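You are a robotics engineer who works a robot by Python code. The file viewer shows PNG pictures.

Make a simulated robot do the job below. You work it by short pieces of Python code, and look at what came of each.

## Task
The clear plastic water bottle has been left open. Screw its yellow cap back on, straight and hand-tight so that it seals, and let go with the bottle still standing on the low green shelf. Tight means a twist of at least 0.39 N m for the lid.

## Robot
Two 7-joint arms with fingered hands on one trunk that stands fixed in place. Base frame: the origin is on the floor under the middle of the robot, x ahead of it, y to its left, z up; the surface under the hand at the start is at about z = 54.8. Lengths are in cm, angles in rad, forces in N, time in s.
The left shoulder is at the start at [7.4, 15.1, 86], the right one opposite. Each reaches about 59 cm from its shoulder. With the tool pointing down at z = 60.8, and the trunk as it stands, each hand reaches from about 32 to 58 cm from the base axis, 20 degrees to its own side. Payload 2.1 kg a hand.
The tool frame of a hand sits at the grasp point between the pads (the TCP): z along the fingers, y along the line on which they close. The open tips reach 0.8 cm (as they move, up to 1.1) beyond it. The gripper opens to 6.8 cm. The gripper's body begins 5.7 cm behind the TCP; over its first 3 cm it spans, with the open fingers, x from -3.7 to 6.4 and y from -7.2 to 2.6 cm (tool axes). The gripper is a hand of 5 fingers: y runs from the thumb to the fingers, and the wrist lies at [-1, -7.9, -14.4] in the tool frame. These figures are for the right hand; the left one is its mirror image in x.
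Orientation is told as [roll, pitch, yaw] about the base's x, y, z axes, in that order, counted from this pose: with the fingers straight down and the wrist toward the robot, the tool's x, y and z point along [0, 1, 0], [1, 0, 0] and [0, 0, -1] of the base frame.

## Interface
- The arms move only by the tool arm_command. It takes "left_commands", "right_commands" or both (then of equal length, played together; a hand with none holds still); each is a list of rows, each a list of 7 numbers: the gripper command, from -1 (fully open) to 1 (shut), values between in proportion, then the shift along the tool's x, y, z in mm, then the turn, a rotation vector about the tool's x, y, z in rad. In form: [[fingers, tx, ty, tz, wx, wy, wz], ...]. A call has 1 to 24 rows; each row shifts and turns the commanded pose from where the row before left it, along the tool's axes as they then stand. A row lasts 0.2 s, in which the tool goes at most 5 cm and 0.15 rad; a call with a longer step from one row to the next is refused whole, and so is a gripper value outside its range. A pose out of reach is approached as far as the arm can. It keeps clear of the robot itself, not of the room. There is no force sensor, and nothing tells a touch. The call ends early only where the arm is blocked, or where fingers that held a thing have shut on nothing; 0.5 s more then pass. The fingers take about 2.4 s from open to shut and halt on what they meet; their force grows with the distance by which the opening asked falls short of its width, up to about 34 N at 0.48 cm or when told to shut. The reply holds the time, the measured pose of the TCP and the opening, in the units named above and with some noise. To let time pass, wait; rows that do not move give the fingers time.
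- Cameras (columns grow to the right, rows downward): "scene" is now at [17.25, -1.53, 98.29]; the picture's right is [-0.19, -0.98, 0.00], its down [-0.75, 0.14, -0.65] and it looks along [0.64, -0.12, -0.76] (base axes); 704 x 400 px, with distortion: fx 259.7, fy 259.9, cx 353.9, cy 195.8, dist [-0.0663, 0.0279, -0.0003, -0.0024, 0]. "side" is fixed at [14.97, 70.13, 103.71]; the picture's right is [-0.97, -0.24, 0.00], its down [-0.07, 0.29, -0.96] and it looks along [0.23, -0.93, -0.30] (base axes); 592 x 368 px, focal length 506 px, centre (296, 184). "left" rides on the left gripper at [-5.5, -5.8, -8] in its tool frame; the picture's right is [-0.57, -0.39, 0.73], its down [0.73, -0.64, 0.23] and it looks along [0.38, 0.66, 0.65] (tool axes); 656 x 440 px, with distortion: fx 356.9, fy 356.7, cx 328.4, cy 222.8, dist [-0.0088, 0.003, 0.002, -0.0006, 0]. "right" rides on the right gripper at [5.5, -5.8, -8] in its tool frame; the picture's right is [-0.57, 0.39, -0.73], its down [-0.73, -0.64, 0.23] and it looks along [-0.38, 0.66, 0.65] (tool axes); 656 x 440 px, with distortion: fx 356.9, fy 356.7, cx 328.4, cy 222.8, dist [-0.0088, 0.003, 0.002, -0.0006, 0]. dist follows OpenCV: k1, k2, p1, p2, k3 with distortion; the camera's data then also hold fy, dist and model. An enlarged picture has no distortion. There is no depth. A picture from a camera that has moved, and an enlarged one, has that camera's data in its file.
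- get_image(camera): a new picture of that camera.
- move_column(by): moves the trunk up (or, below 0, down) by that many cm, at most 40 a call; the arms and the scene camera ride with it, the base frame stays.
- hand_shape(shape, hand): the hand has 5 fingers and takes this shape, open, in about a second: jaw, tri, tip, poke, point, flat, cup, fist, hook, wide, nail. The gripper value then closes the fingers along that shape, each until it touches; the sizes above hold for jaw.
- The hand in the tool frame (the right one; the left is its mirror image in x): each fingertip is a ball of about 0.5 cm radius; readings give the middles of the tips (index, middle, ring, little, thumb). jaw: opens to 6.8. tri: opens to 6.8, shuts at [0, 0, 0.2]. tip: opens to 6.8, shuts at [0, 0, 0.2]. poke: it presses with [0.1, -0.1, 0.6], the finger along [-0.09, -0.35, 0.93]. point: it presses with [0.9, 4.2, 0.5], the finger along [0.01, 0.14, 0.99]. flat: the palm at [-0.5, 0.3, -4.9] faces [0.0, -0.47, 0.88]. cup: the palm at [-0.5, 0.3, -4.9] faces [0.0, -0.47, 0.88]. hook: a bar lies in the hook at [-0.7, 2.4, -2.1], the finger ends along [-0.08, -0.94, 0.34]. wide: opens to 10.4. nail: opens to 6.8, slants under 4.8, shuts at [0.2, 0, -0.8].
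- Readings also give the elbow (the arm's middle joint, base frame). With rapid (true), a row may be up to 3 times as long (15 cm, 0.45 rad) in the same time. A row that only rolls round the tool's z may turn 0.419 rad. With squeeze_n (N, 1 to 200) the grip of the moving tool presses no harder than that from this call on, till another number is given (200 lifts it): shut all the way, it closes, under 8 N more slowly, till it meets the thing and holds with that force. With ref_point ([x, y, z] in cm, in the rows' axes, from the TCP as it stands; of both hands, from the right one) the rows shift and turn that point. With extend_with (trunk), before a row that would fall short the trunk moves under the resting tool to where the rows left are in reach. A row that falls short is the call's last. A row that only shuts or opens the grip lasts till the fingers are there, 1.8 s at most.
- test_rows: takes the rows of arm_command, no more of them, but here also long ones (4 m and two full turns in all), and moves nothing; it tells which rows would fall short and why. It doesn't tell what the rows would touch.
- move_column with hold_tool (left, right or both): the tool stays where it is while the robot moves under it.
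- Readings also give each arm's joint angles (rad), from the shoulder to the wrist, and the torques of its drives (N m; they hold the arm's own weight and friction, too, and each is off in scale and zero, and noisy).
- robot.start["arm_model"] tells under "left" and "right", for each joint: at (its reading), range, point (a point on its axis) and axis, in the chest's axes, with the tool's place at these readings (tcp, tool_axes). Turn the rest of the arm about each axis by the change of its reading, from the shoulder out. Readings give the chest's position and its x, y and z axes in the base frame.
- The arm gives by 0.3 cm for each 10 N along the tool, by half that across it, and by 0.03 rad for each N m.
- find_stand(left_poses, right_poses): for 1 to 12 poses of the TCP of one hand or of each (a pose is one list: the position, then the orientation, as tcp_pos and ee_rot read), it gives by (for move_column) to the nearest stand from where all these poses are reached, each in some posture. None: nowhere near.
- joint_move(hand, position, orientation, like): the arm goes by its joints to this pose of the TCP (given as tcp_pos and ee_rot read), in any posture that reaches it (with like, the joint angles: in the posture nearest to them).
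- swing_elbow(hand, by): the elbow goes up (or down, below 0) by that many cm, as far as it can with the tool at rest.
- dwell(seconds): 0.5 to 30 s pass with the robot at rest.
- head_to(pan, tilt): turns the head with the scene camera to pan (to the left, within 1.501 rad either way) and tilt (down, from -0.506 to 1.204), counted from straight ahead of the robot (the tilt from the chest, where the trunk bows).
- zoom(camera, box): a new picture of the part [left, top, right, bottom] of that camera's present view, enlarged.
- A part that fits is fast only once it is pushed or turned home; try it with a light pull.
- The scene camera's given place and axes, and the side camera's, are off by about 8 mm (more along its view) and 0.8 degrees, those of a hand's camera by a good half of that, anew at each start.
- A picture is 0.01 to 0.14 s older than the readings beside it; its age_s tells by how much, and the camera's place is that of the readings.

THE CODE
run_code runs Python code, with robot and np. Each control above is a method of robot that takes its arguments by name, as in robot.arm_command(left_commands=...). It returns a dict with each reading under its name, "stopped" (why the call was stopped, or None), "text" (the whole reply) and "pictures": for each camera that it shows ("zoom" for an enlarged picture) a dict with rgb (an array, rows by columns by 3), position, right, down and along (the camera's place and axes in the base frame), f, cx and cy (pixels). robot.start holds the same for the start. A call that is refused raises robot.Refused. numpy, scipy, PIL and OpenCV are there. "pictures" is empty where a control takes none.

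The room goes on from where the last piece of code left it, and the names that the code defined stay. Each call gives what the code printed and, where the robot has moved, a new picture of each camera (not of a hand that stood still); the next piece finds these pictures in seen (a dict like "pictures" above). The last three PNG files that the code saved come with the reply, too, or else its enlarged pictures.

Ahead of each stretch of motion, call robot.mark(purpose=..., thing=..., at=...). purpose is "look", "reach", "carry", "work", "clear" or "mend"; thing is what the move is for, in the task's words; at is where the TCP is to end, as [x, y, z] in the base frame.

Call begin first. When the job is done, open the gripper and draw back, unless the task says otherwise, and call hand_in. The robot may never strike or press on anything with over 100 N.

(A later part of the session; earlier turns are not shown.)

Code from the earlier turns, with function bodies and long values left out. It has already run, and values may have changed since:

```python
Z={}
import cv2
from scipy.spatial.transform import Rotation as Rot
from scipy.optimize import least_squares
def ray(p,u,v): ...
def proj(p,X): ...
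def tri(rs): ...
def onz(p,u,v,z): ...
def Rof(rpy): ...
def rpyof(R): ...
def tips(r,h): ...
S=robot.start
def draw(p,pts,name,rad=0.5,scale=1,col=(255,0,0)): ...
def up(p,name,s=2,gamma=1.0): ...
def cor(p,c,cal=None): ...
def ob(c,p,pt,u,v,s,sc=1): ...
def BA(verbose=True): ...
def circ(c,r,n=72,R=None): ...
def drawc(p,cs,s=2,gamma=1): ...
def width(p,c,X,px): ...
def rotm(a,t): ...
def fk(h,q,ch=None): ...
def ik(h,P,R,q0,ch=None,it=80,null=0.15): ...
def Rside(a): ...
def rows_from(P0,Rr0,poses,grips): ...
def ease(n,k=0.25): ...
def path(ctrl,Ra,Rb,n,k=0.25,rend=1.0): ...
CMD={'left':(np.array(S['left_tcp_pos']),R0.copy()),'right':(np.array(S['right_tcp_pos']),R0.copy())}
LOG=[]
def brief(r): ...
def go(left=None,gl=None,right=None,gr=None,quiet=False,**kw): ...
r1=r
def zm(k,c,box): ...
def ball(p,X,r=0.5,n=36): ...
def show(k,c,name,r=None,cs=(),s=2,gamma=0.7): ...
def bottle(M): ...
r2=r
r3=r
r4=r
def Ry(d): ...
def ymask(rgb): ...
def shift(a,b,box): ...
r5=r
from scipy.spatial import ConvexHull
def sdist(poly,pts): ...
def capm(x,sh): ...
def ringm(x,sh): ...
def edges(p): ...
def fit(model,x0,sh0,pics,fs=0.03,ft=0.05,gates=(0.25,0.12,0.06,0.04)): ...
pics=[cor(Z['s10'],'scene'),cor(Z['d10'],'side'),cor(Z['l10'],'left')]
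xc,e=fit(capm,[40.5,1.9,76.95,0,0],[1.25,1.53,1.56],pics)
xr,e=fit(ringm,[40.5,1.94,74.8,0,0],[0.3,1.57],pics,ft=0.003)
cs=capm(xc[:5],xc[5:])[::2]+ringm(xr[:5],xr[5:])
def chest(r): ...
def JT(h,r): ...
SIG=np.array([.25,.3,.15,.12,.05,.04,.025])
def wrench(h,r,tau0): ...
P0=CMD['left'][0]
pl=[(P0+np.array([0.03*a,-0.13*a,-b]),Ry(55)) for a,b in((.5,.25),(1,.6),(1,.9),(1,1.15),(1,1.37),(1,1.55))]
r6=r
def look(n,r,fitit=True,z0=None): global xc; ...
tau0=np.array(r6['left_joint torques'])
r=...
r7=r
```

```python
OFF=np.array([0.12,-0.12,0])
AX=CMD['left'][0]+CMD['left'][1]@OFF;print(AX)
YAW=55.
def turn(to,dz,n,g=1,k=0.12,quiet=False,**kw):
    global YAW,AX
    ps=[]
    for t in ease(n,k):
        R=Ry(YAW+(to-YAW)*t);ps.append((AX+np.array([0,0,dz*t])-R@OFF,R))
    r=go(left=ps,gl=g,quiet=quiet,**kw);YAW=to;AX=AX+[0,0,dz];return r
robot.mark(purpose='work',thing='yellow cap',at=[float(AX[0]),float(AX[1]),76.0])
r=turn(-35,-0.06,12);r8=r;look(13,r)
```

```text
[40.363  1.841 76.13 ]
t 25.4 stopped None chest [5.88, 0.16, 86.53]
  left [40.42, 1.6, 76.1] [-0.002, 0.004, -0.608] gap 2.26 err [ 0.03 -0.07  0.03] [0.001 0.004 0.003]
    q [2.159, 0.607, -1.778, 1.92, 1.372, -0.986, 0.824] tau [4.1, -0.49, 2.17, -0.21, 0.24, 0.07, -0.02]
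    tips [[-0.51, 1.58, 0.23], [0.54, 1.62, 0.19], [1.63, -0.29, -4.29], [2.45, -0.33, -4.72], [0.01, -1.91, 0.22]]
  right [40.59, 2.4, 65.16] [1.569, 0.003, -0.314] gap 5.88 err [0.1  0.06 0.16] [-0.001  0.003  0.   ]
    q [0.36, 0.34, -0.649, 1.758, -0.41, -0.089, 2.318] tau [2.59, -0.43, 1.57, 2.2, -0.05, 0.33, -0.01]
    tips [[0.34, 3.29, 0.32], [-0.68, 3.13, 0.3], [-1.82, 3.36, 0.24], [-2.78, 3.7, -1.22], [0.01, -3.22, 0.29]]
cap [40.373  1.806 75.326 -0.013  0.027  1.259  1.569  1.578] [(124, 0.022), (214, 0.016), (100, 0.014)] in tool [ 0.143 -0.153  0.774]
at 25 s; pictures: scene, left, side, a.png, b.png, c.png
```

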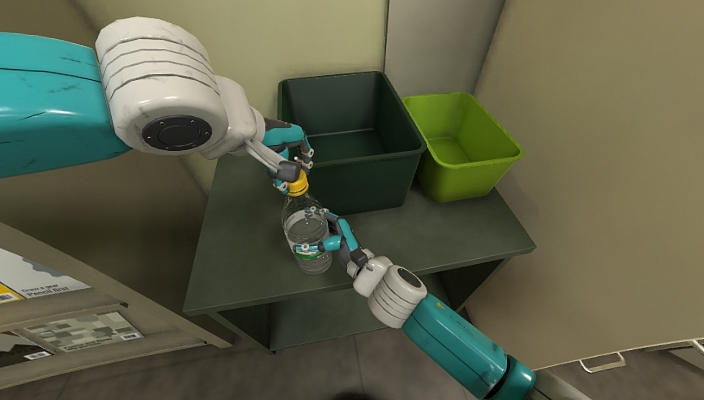

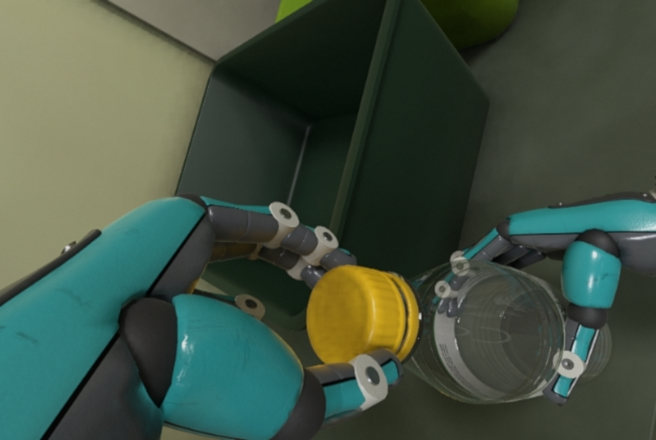

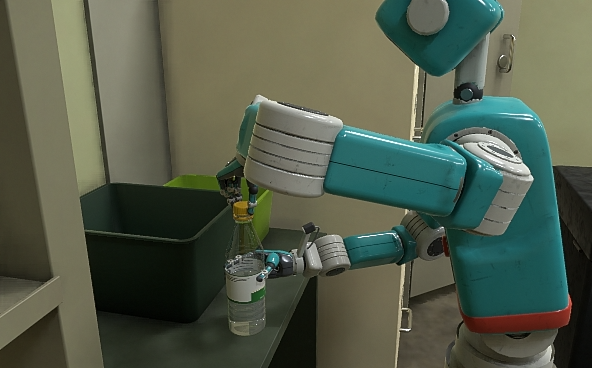

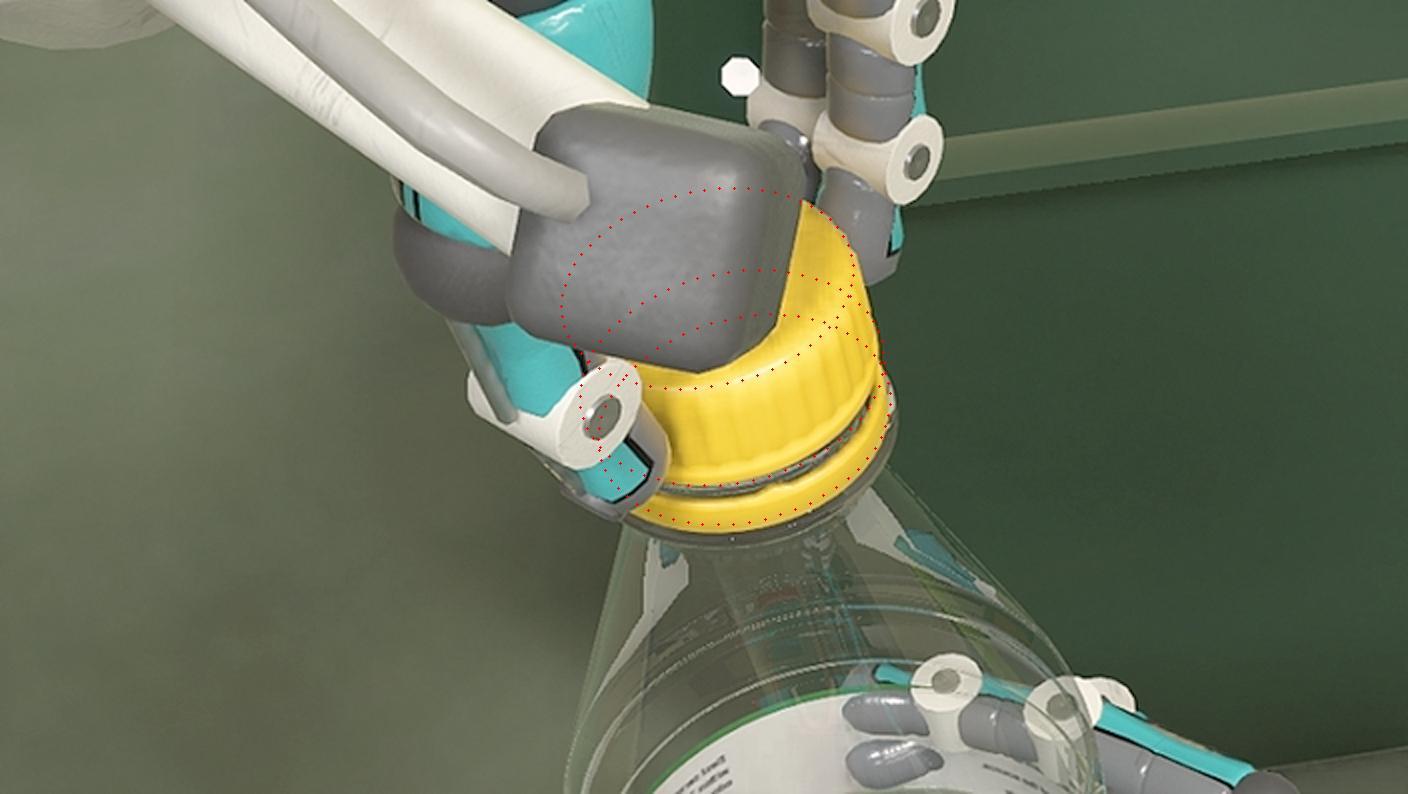

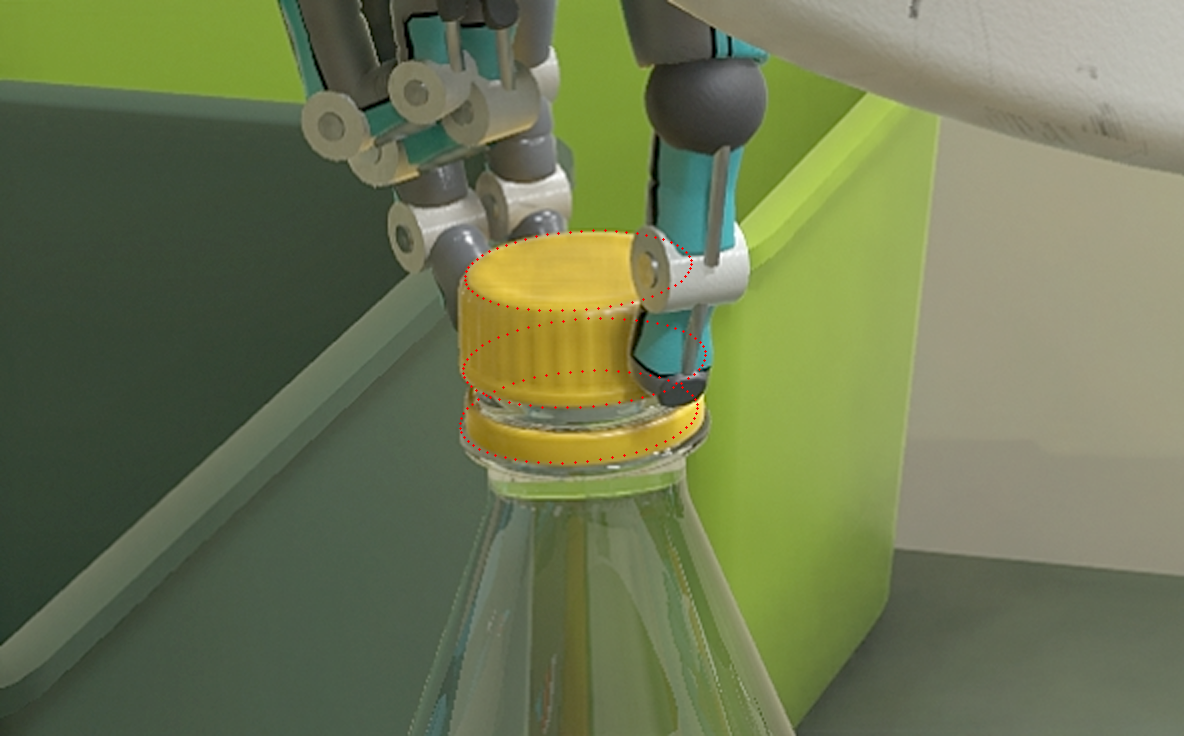

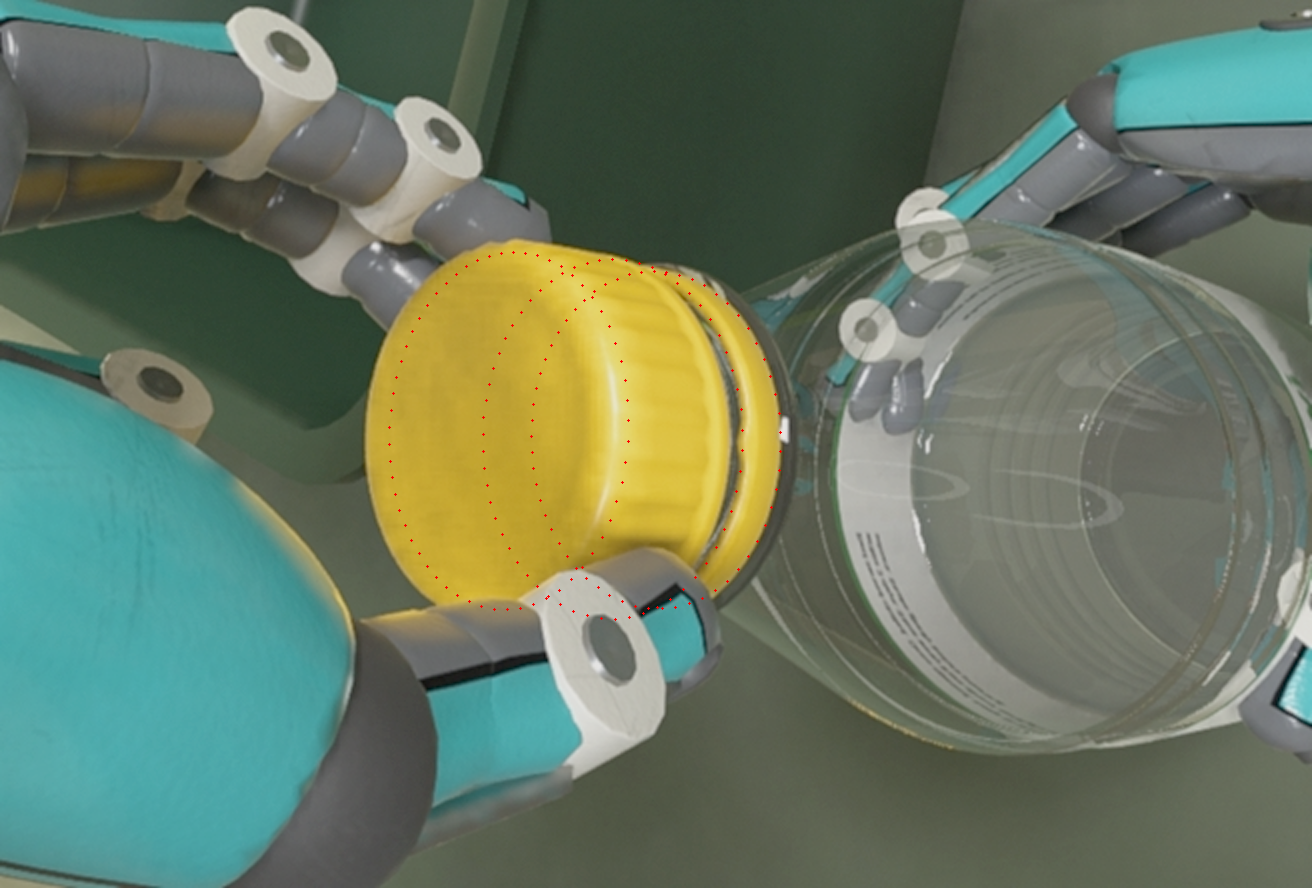

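```python
r=turn(-125,-0.09,12);r9=r;look(14,r)
```

```text
t 28.2 stopped None chest [5.99, 0.03, 86.35]
  left [40.23, 1.77, 75.97] [0.003, -0.003, -2.182] gap 2.29 err [ 0.03 -0.04 -0.01] [-0.004 -0.001 -0.   ]
    q [1.883, 0.321, -1.461, 1.07, 2.203, -1.599, -1.374] tau [5.11, 0.25, 1.74, 0.53, 0.09, -0.18, 0.07]
    tips [[-0.5, 1.56, 0.28], [0.54, 1.62, 0.19], [1.63, -0.29, -4.29], [2.45, -0.33, -4.72], [0.01, -1.91, 0.22]]
  right [40.6, 2.41, 65.15] [1.569, 0.003, -0.314] gap 5.87 err [0.11 0.07 0.15] [-0.001  0.003  0.   ]
    q [0.36, 0.34, -0.649, 1.763, -0.412, -0.094, 2.318] tau [3.38, -0.09, 1.41, 1.83, 0.08, 0.15, 0.05]
    tips [[0.34, 3.29, 0.32], [-0.68, 3.13, 0.3], [-1.82, 3.36, 0.24], [-2.78, 3.7, -1.22], [0.01, -3.22, 0.29]]
cap [40.442  1.797 75.188  0.037 -0.013  1.304  1.605  1.606] [(86, 0.018), (137, 0.014), (305, 0.017)] in tool [ 0.156 -0.147  0.782]
at 28 s; pictures: scene, left, side, a.png, b.png, c.png
```

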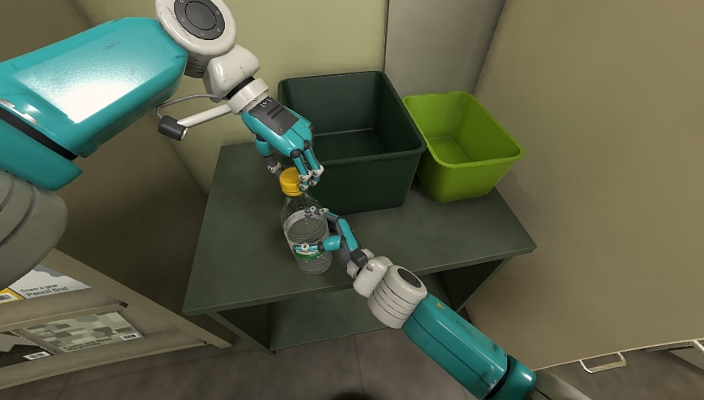

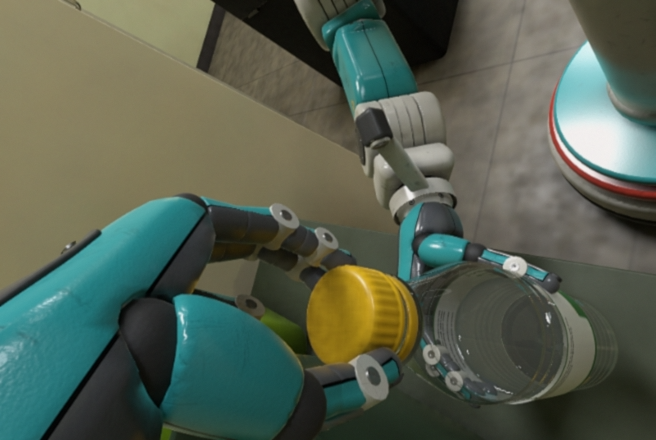

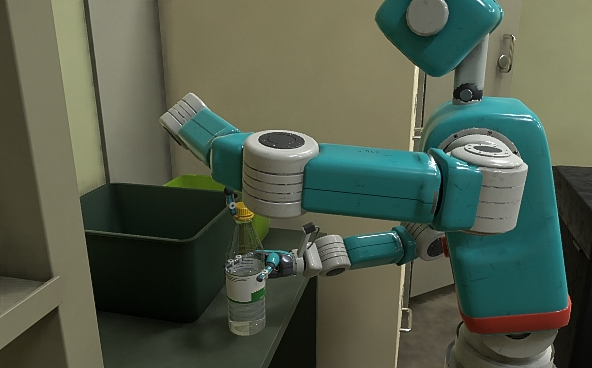

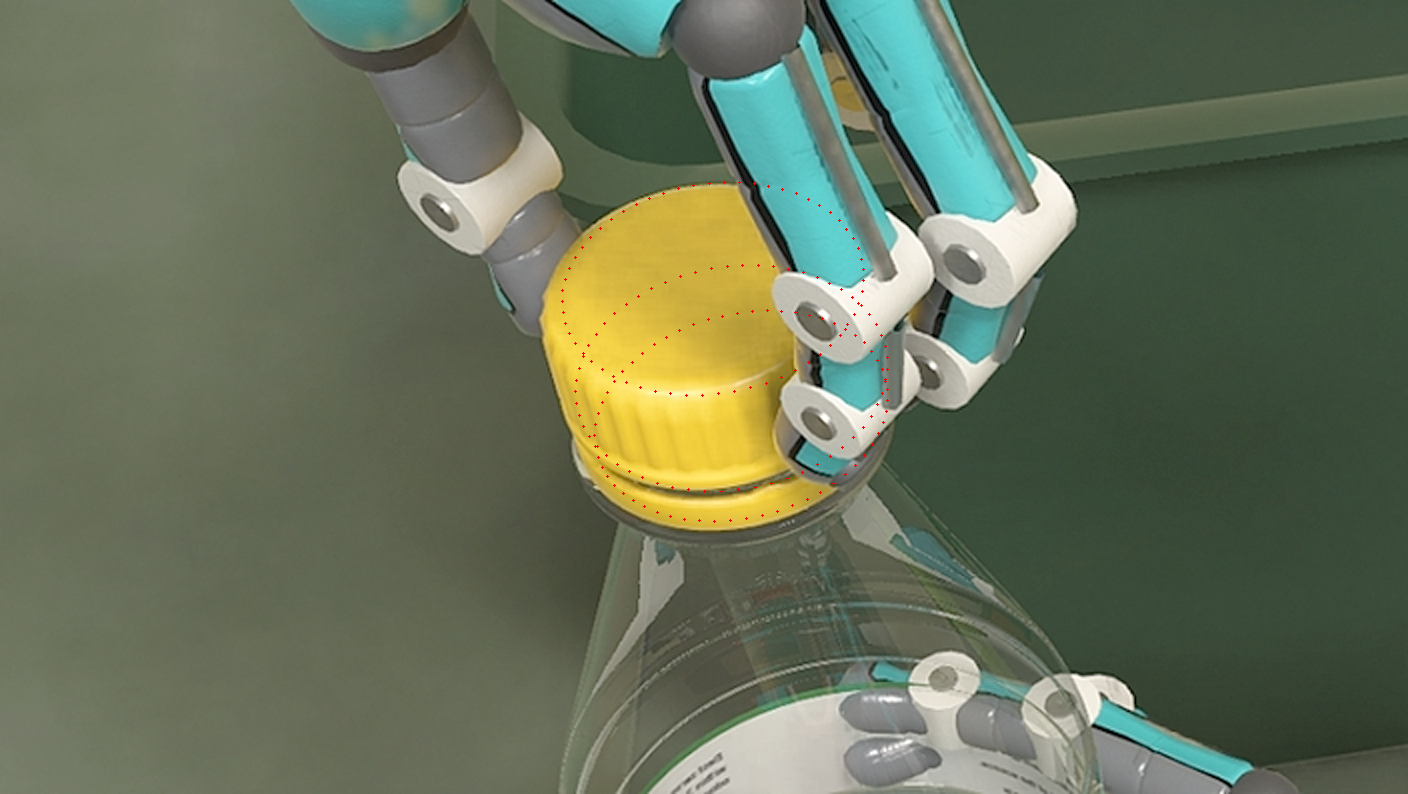

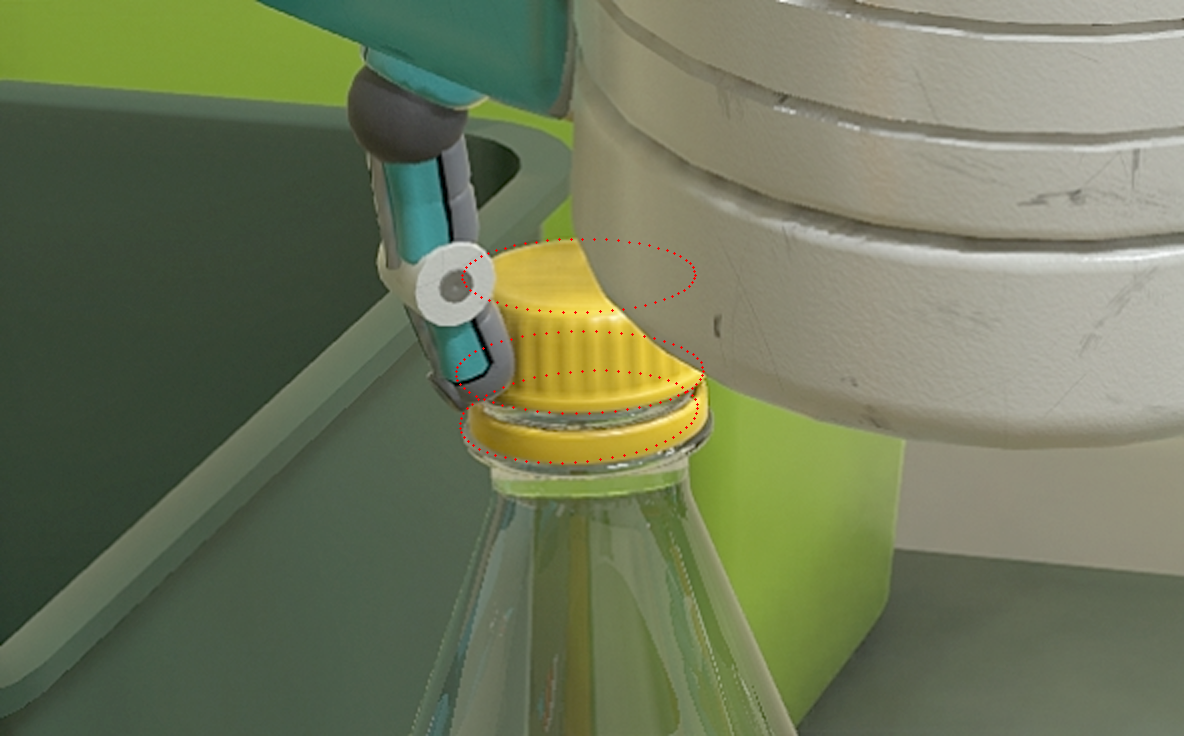

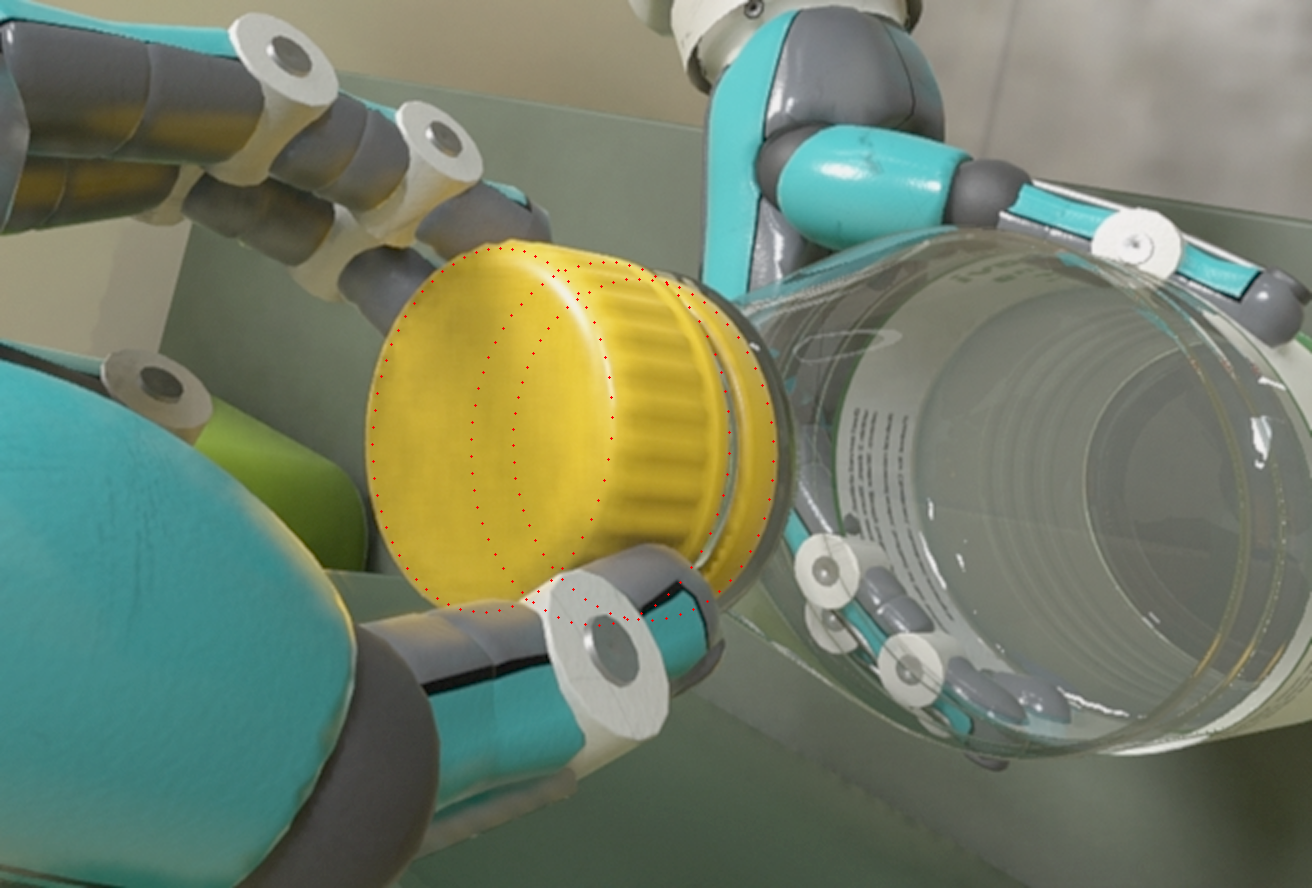

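```python
r=go(left=[CMD['left']],gl=-0.4);r10=r
P0=CMD['left'][0];AX=np.array([40.38,1.83,76.10]);OFF=np.array([0.1,-0.1,0]);Y1=60.
P1_=AX-Ry(Y1)@OFF
st=np.array([7,13]+[18.125]*8+[13,7]);ys=-125+np.cumsum(st)
ps=[((P0+P1_)/2,Ry(y)) for y in ys[:-1]]+[(P1_,Ry(Y1))]
rows=rows_from(*CMD['left'],ps,-0.4)
rows=[[round(v,6)+0.0 for v in row] for row in rows]
t=robot.test_rows(left_commands=rows)['text'];print(t)
if t.startswith('every row'):
    r=robot.arm_command(left_commands=rows);CMD['left']=ps[-1];YAW=Y1;LOG.append(r);brief(r);r11=r
    look(15,r,z0=75.25)
```

```text
t 29.5 stopped None chest [6.01, 0.03, 86.34]
  left [40.37, 1.79, 75.96] [0.003, -0.001, -2.18] gap 4.81 err [ 0.17 -0.02 -0.02] [-0.003 -0.002  0.002]
    q [1.883, 0.323, -1.461, 1.075, 2.201, -1.595, -1.37] tau [5.81, 0.08, 2.1, 0.09, 0.22, -0.05, 0.03]
    tips [[-0.63, 2.94, 0.35], [0.4, 2.84, 0.24], [1.6, -0.51, -3.85], [2.48, -0.57, -4.17], [0.01, -3.05, 0.18]]
  right [40.63, 2.42, 65.15] [1.568, 0.001, -0.315] gap 5.87 err [0.14 0.08 0.15] [-0.002  0.002 -0.001]
    q [0.361, 0.342, -0.651, 1.763, -0.41, -0.094, 2.318] tau [2.69, 0.16, 1.22, 2.21, 0.08, 0.3, 0.04]
    tips [[0.34, 3.29, 0.32], [-0.68, 3.13, 0.3], [-1.82, 3.36, 0.24], [-2.78, 3.7, -1.22], [0.01, -3.22, 0.29]]
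every row is in reach
left fingertips at the last pose, as now bent (base frame): [[42.5, 4.0, 75.8], [41.6, 4.6, 75.9], [38.9, 2.2, 80.0], [38.2, 2.5, 80.2], [39.0, -0.8, 75.9]]
t 32.4 stopped None chest [5.97, 0.0, 86.4]
  left [40.51, 1.73, 75.93] [0.001, 0.0, 1.049] gap 4.81 err [-0.01 -0.14 -0.17] [0.    0.001 0.002]
    q [2.22, 0.065, -1.88, 1.485, 1.552, -1.813, 2.351] tau [5.38, 1.23, 1.92, -0.49, -0.39, -0.13, -0.02]
    tips [[-0.63, 2.94, 0.35], [0.5, 2.89, 0.29], [1.6, -0.46, -3.57], [2.48, -0.57, -4.17], [0.01, -3.05, 0.18]]
  right [40.62, 2.4, 65.17] [1.57, 0.001, -0.315] gap 5.88 err [0.13 0.06 0.17] [-0.     0.001 -0.001]
    q [0.361, 0.339, -0.649, 1.758, -0.412, -0.091, 2.318] tau [2.51, 0.68, 1.32, 1.82, 0.01, 0.2, 0.01]
    tips [[0.34, 3.29, 0.32], [-0.68, 3.13, 0.3], [-1.81, 3.34, 0.11], [-2.78, 3.7, -1.22], [0.01, -3.22, 0.29]]
cap [40.472  1.897 75.27   0.016  0.043  1.26   1.57   1.618] [(231, 0.017), (88, 0.023), (383, 0.012)] in tool [0.116 0.126 0.66 ]
at 32 s; pictures: scene, left, side, a.png, b.png, c.png
```

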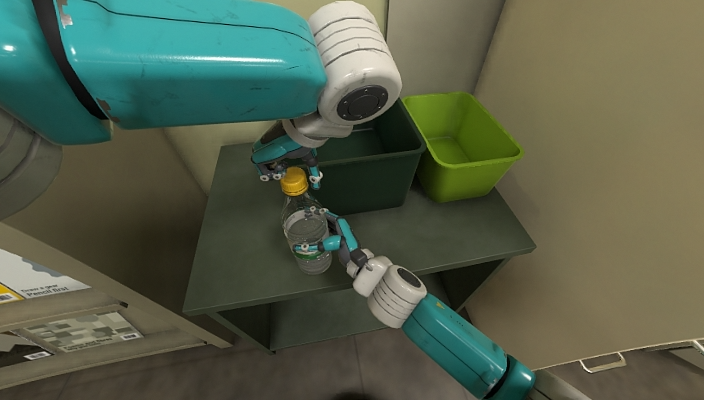

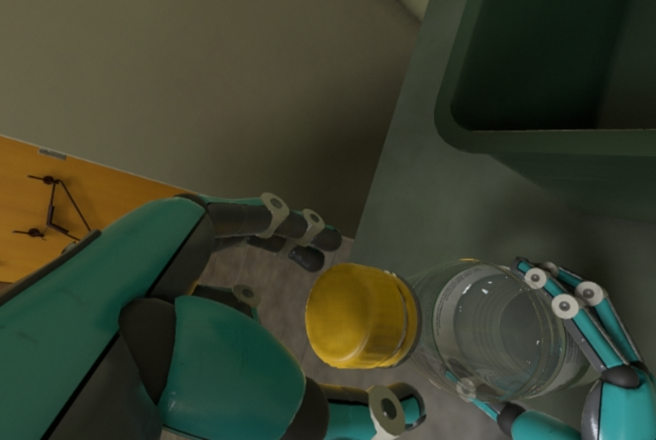

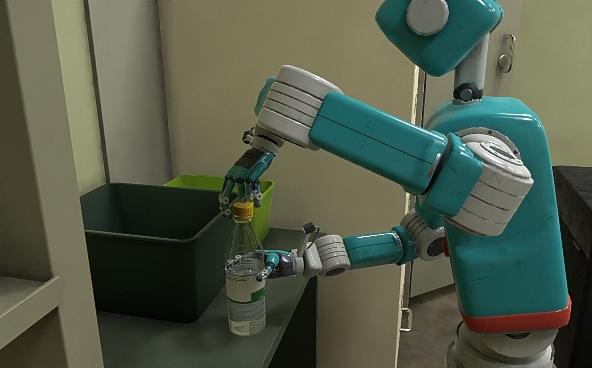

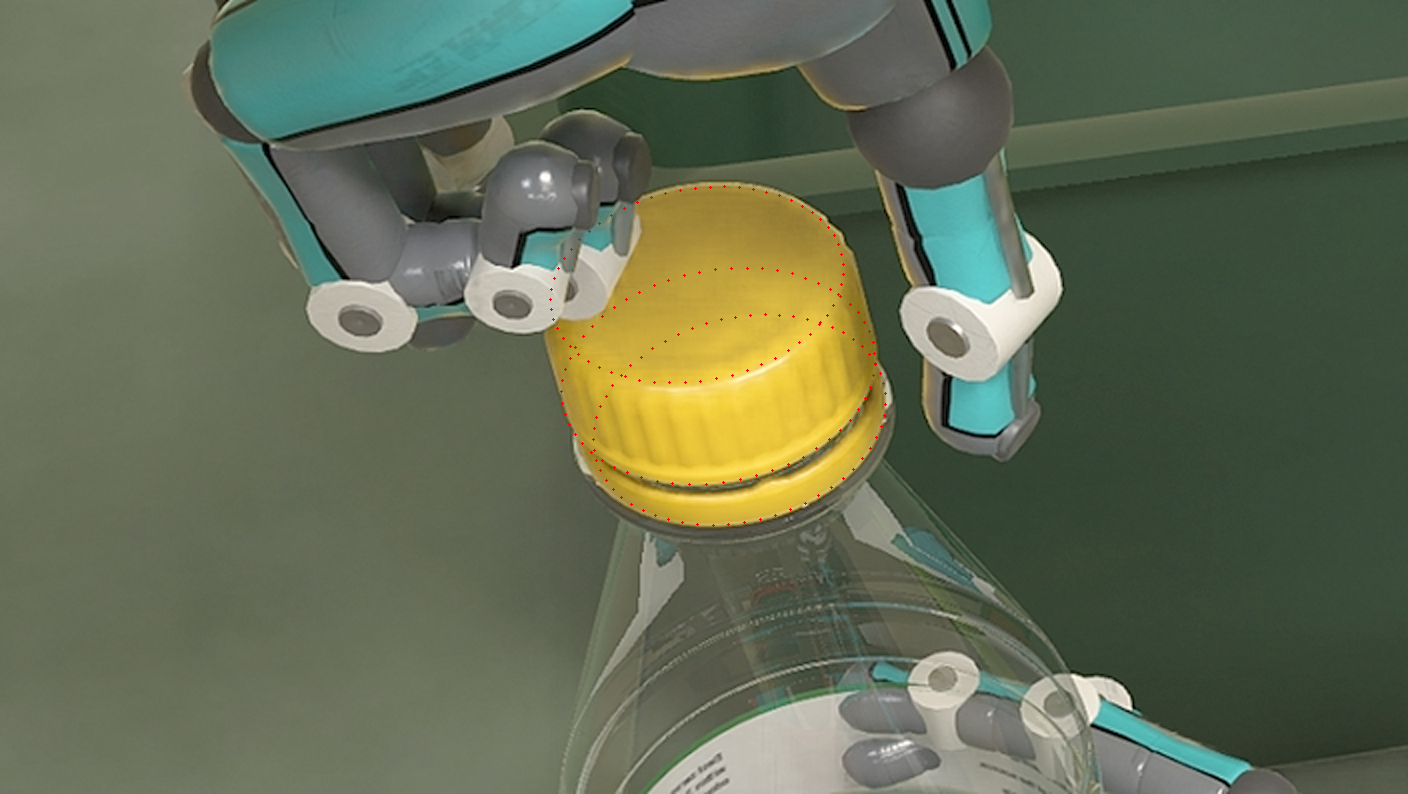

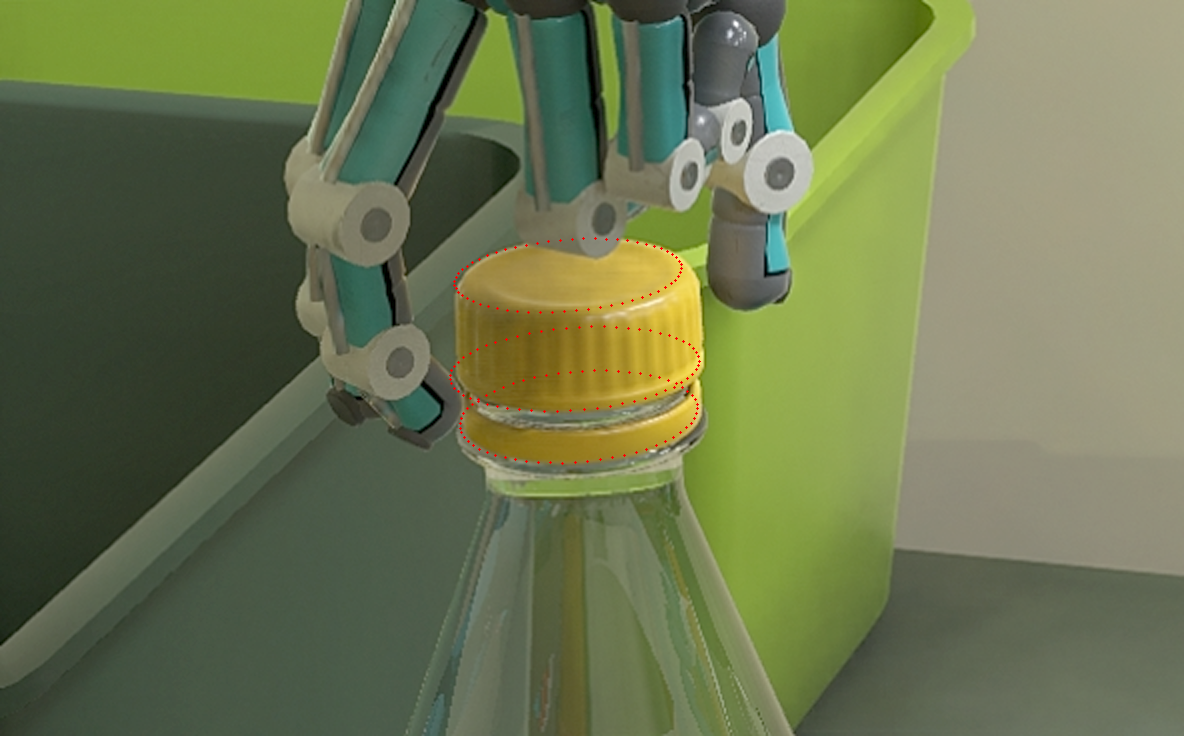

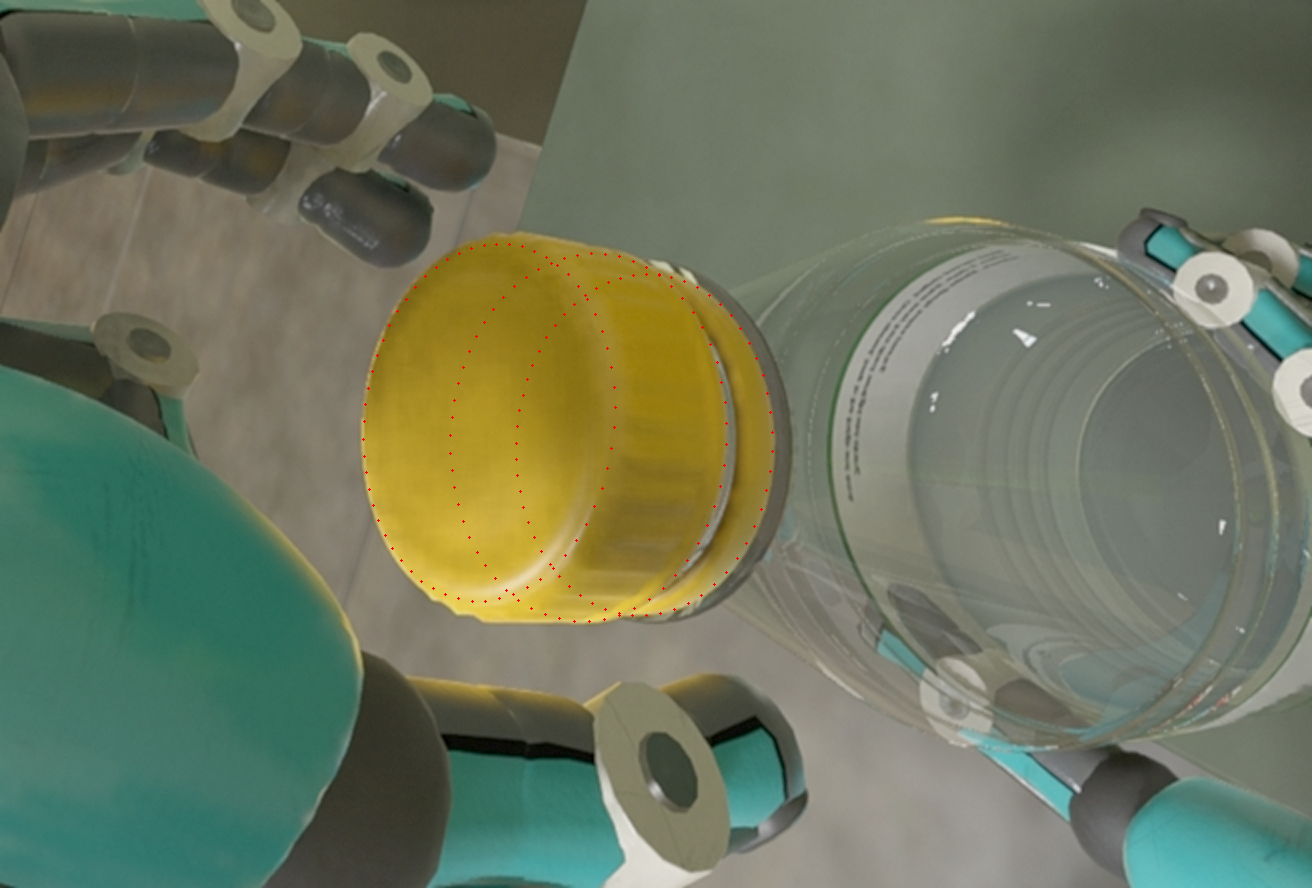

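```python
def greg(h,r):
    p,R,Ps,As=fk(h,r[h+'_joint angles'],chest(r));up_=np.array([0,0,1.])
    def pm(X,n): 
        t=np.einsum('ij,ij->i',As,np.cross((X-Ps)/100,up_));t[n:]=0;return t
    cols=[pm(Ps[3],3),pm(Ps[5],5)]+[As@np.cross(R[:,i],up_) for i in range(3)]
    return np.hstack([np.stack(cols,1),np.eye(7)])
free=[S,r1,r2,r3,r4,r5,r6,r10,r11]
A=np.vstack([greg('left',x)/SIG[:,None] for x in free]+[np.diag([0,0,1,1,1]+list(1/SIG))]);b=np.concatenate([np.array(x['left_joint torques'])/SIG for x in free]+[np.zeros(12)])
GP=np.linalg.lstsq(A,b,rcond=None)[0];print(GP)
def W(r): return wrench('left',r,greg('left',r)@GP)
for x in free+[r7,r8,r9]: print((np.array(x['left_joint torques'])-greg('left',x)@GP).round(2),W(x).round(2))
AX=AX+[0.03,0.07,0.15]
r=turn(60,0,1,g=-0.1,quiet=True,squeeze_n=26)
r=go(left=[CMD['left']],gl=1);print(W(r));r12=r
r=turn(-15,-0.14,10);print(W(r));r13=r
look(16,r,z0=75.2)
```

```text
[13.432  8.152 -0.064  0.284  0.096 -0.014  0.266  0.123  0.097 -0.072
 -0.052 -0.012]
[ 0.21 -0.15 -0.1  -0.   -0.01 -0.04  0.  ] [-0.05 -0.07  0.08  0.03  0.02  0.03]
[-0.03  0.   -0.1  -0.09  0.02 -0.02  0.01] [ 0.06  0.   -0.31 -0.02  0.02  0.  ]
[ 0.03 -0.3  -0.12 -0.17 -0.03 -0.03  0.  ] [ 0.45 -0.12 -0.55  0.02  0.05 -0.01]
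[-0.28  0.38  0.    0.27  0.08  0.07 -0.05] [-0.19 -0.23 -0.03 -0.07 -0.08 -0.05]
[-0.03 -0.06 -0.2  -0.13 -0.05  0.01  0.  ] [ 0.41 -0.14 -0.76  0.02  0.02  0.01]
[-0.33  0.17  0.12  0.01  0.02 -0.03  0.03] [-0.24  0.09 -0.08 -0.02 -0.01  0.04]
[ 0.16  0.06  0.46  0.09 -0.04 -0.09  0.02] [-0.89 -0.24  1.55  0.01 -0.05  0.01]
[ 0.08 -0.2  -0.02 -0.    0.   -0.01  0.  ] [ 0.02 -0.14  0.08  0.02  0.   -0.01]
[ 0.17  0.36  0.07  0.12 -0.08  0.09 -0.05] [ 0.16  0.17  0.09 -0.05 -0.03 -0.11]
[-0.86 -0.49 -0.32 -0.06  0.25  0.25 -0.04] [ 0.68 -0.85 -2.59 -0.    0.14  0.04]
[-0.73 -0.58 -0.31  0.22  0.44 -0.11 -0.05] [-1.21  0.39 -0.83 -0.01  0.2  -0.12]
[-0.62 -0.03 -0.37  0.44 -0.13 -0.13  0.04] [-1.55 -0.15 -1.78  0.08 -0.1   0.04]
t 34.0 stopped None chest [5.96, -0.01, 86.4]
  left [40.58, 1.95, 76.15] [0.003, 0.001, 1.043] gap 2.14 err [ 0.03  0.01 -0.1 ] [ 0.001  0.003 -0.004]
    q [2.225, 0.068, -1.876, 1.487, 1.552, -1.813, 2.344] tau [5.45, 1.49, 1.83, -0.68, -0.31, -0.55, 0.03]
    tips [[-0.42, 1.68, 0.17], [0.45, 1.8, 0.23], [1.69, -0.5, -3.98], [2.38, -0.53, -4.43], [-0.07, -1.6, 0.26]]
  right [40.59, 2.43, 65.18] [1.57, 0.001, -0.315] gap 5.88 err [0.1  0.09 0.18] [-0.     0.001 -0.001]
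    q [0.361, 0.34, -0.651, 1.759, -0.412, -0.091, 2.318] tau [2.28, 0.31, 1.8, 1.38, 0.0, 0.0, 0.0]
    tips [[0.34, 3.29, 0.32], [-0.68, 3.13, 0.3], [-1.81, 3.34, 0.11], [-2.78, 3.7, -1.22], [0.01, -3.22, 0.29]]
[-0.824  1.582  1.393 -0.022  0.003  0.023]
t 36.4 stopped None chest [5.87, 0.11, 86.46]
  left [40.47, 1.72, 76.01] [0.004, -0.004, -0.259] gap 1.99 err [-0.01 -0.06 -0.1 ] [ 0.003 -0.005  0.003]
    q [2.234, 0.515, -1.847, 1.957, 1.248, -1.145, 1.302] tau [4.14, -0.53, 2.63, -0.08, 0.03, 0.55, -0.04]
    tips [[-0.69, 1.66, 0.23], [0.29, 1.77, 0.17], [1.59, -0.32, -4.26], [2.42, -0.42, -4.54], [-0.41, -1.67, 0.16]]
  right [40.62, 2.35, 65.13] [1.57, 0.0, -0.318] gap 5.88 err [0.13 0.01 0.13] [-0.001  0.    -0.004]
    q [0.358, 0.337, -0.646, 1.759, -0.412, -0.094, 2.318] tau [1.93, 0.29, 0.21, 1.79, -0.04, 0.22, -0.08]
    tips [[0.34, 3.29, 0.32], [-0.68, 3.13, 0.3], [-1.81, 3.21, 0.05], [-2.78, 3.7, -1.22], [0.07, -3.13, 0.33]]
[-0.539 -2.185 -1.033 -0.049  0.135 -0.196]
cap [40.563  1.672 75.129 -0.042 -0.063  1.26   1.583  1.569] [(189, 0.02), (139, 0.018), (160, 0.013)] in tool [-0.026  0.098  0.882]
at 36 s; pictures: scene, left, side, a.png, b.png, c.png
```

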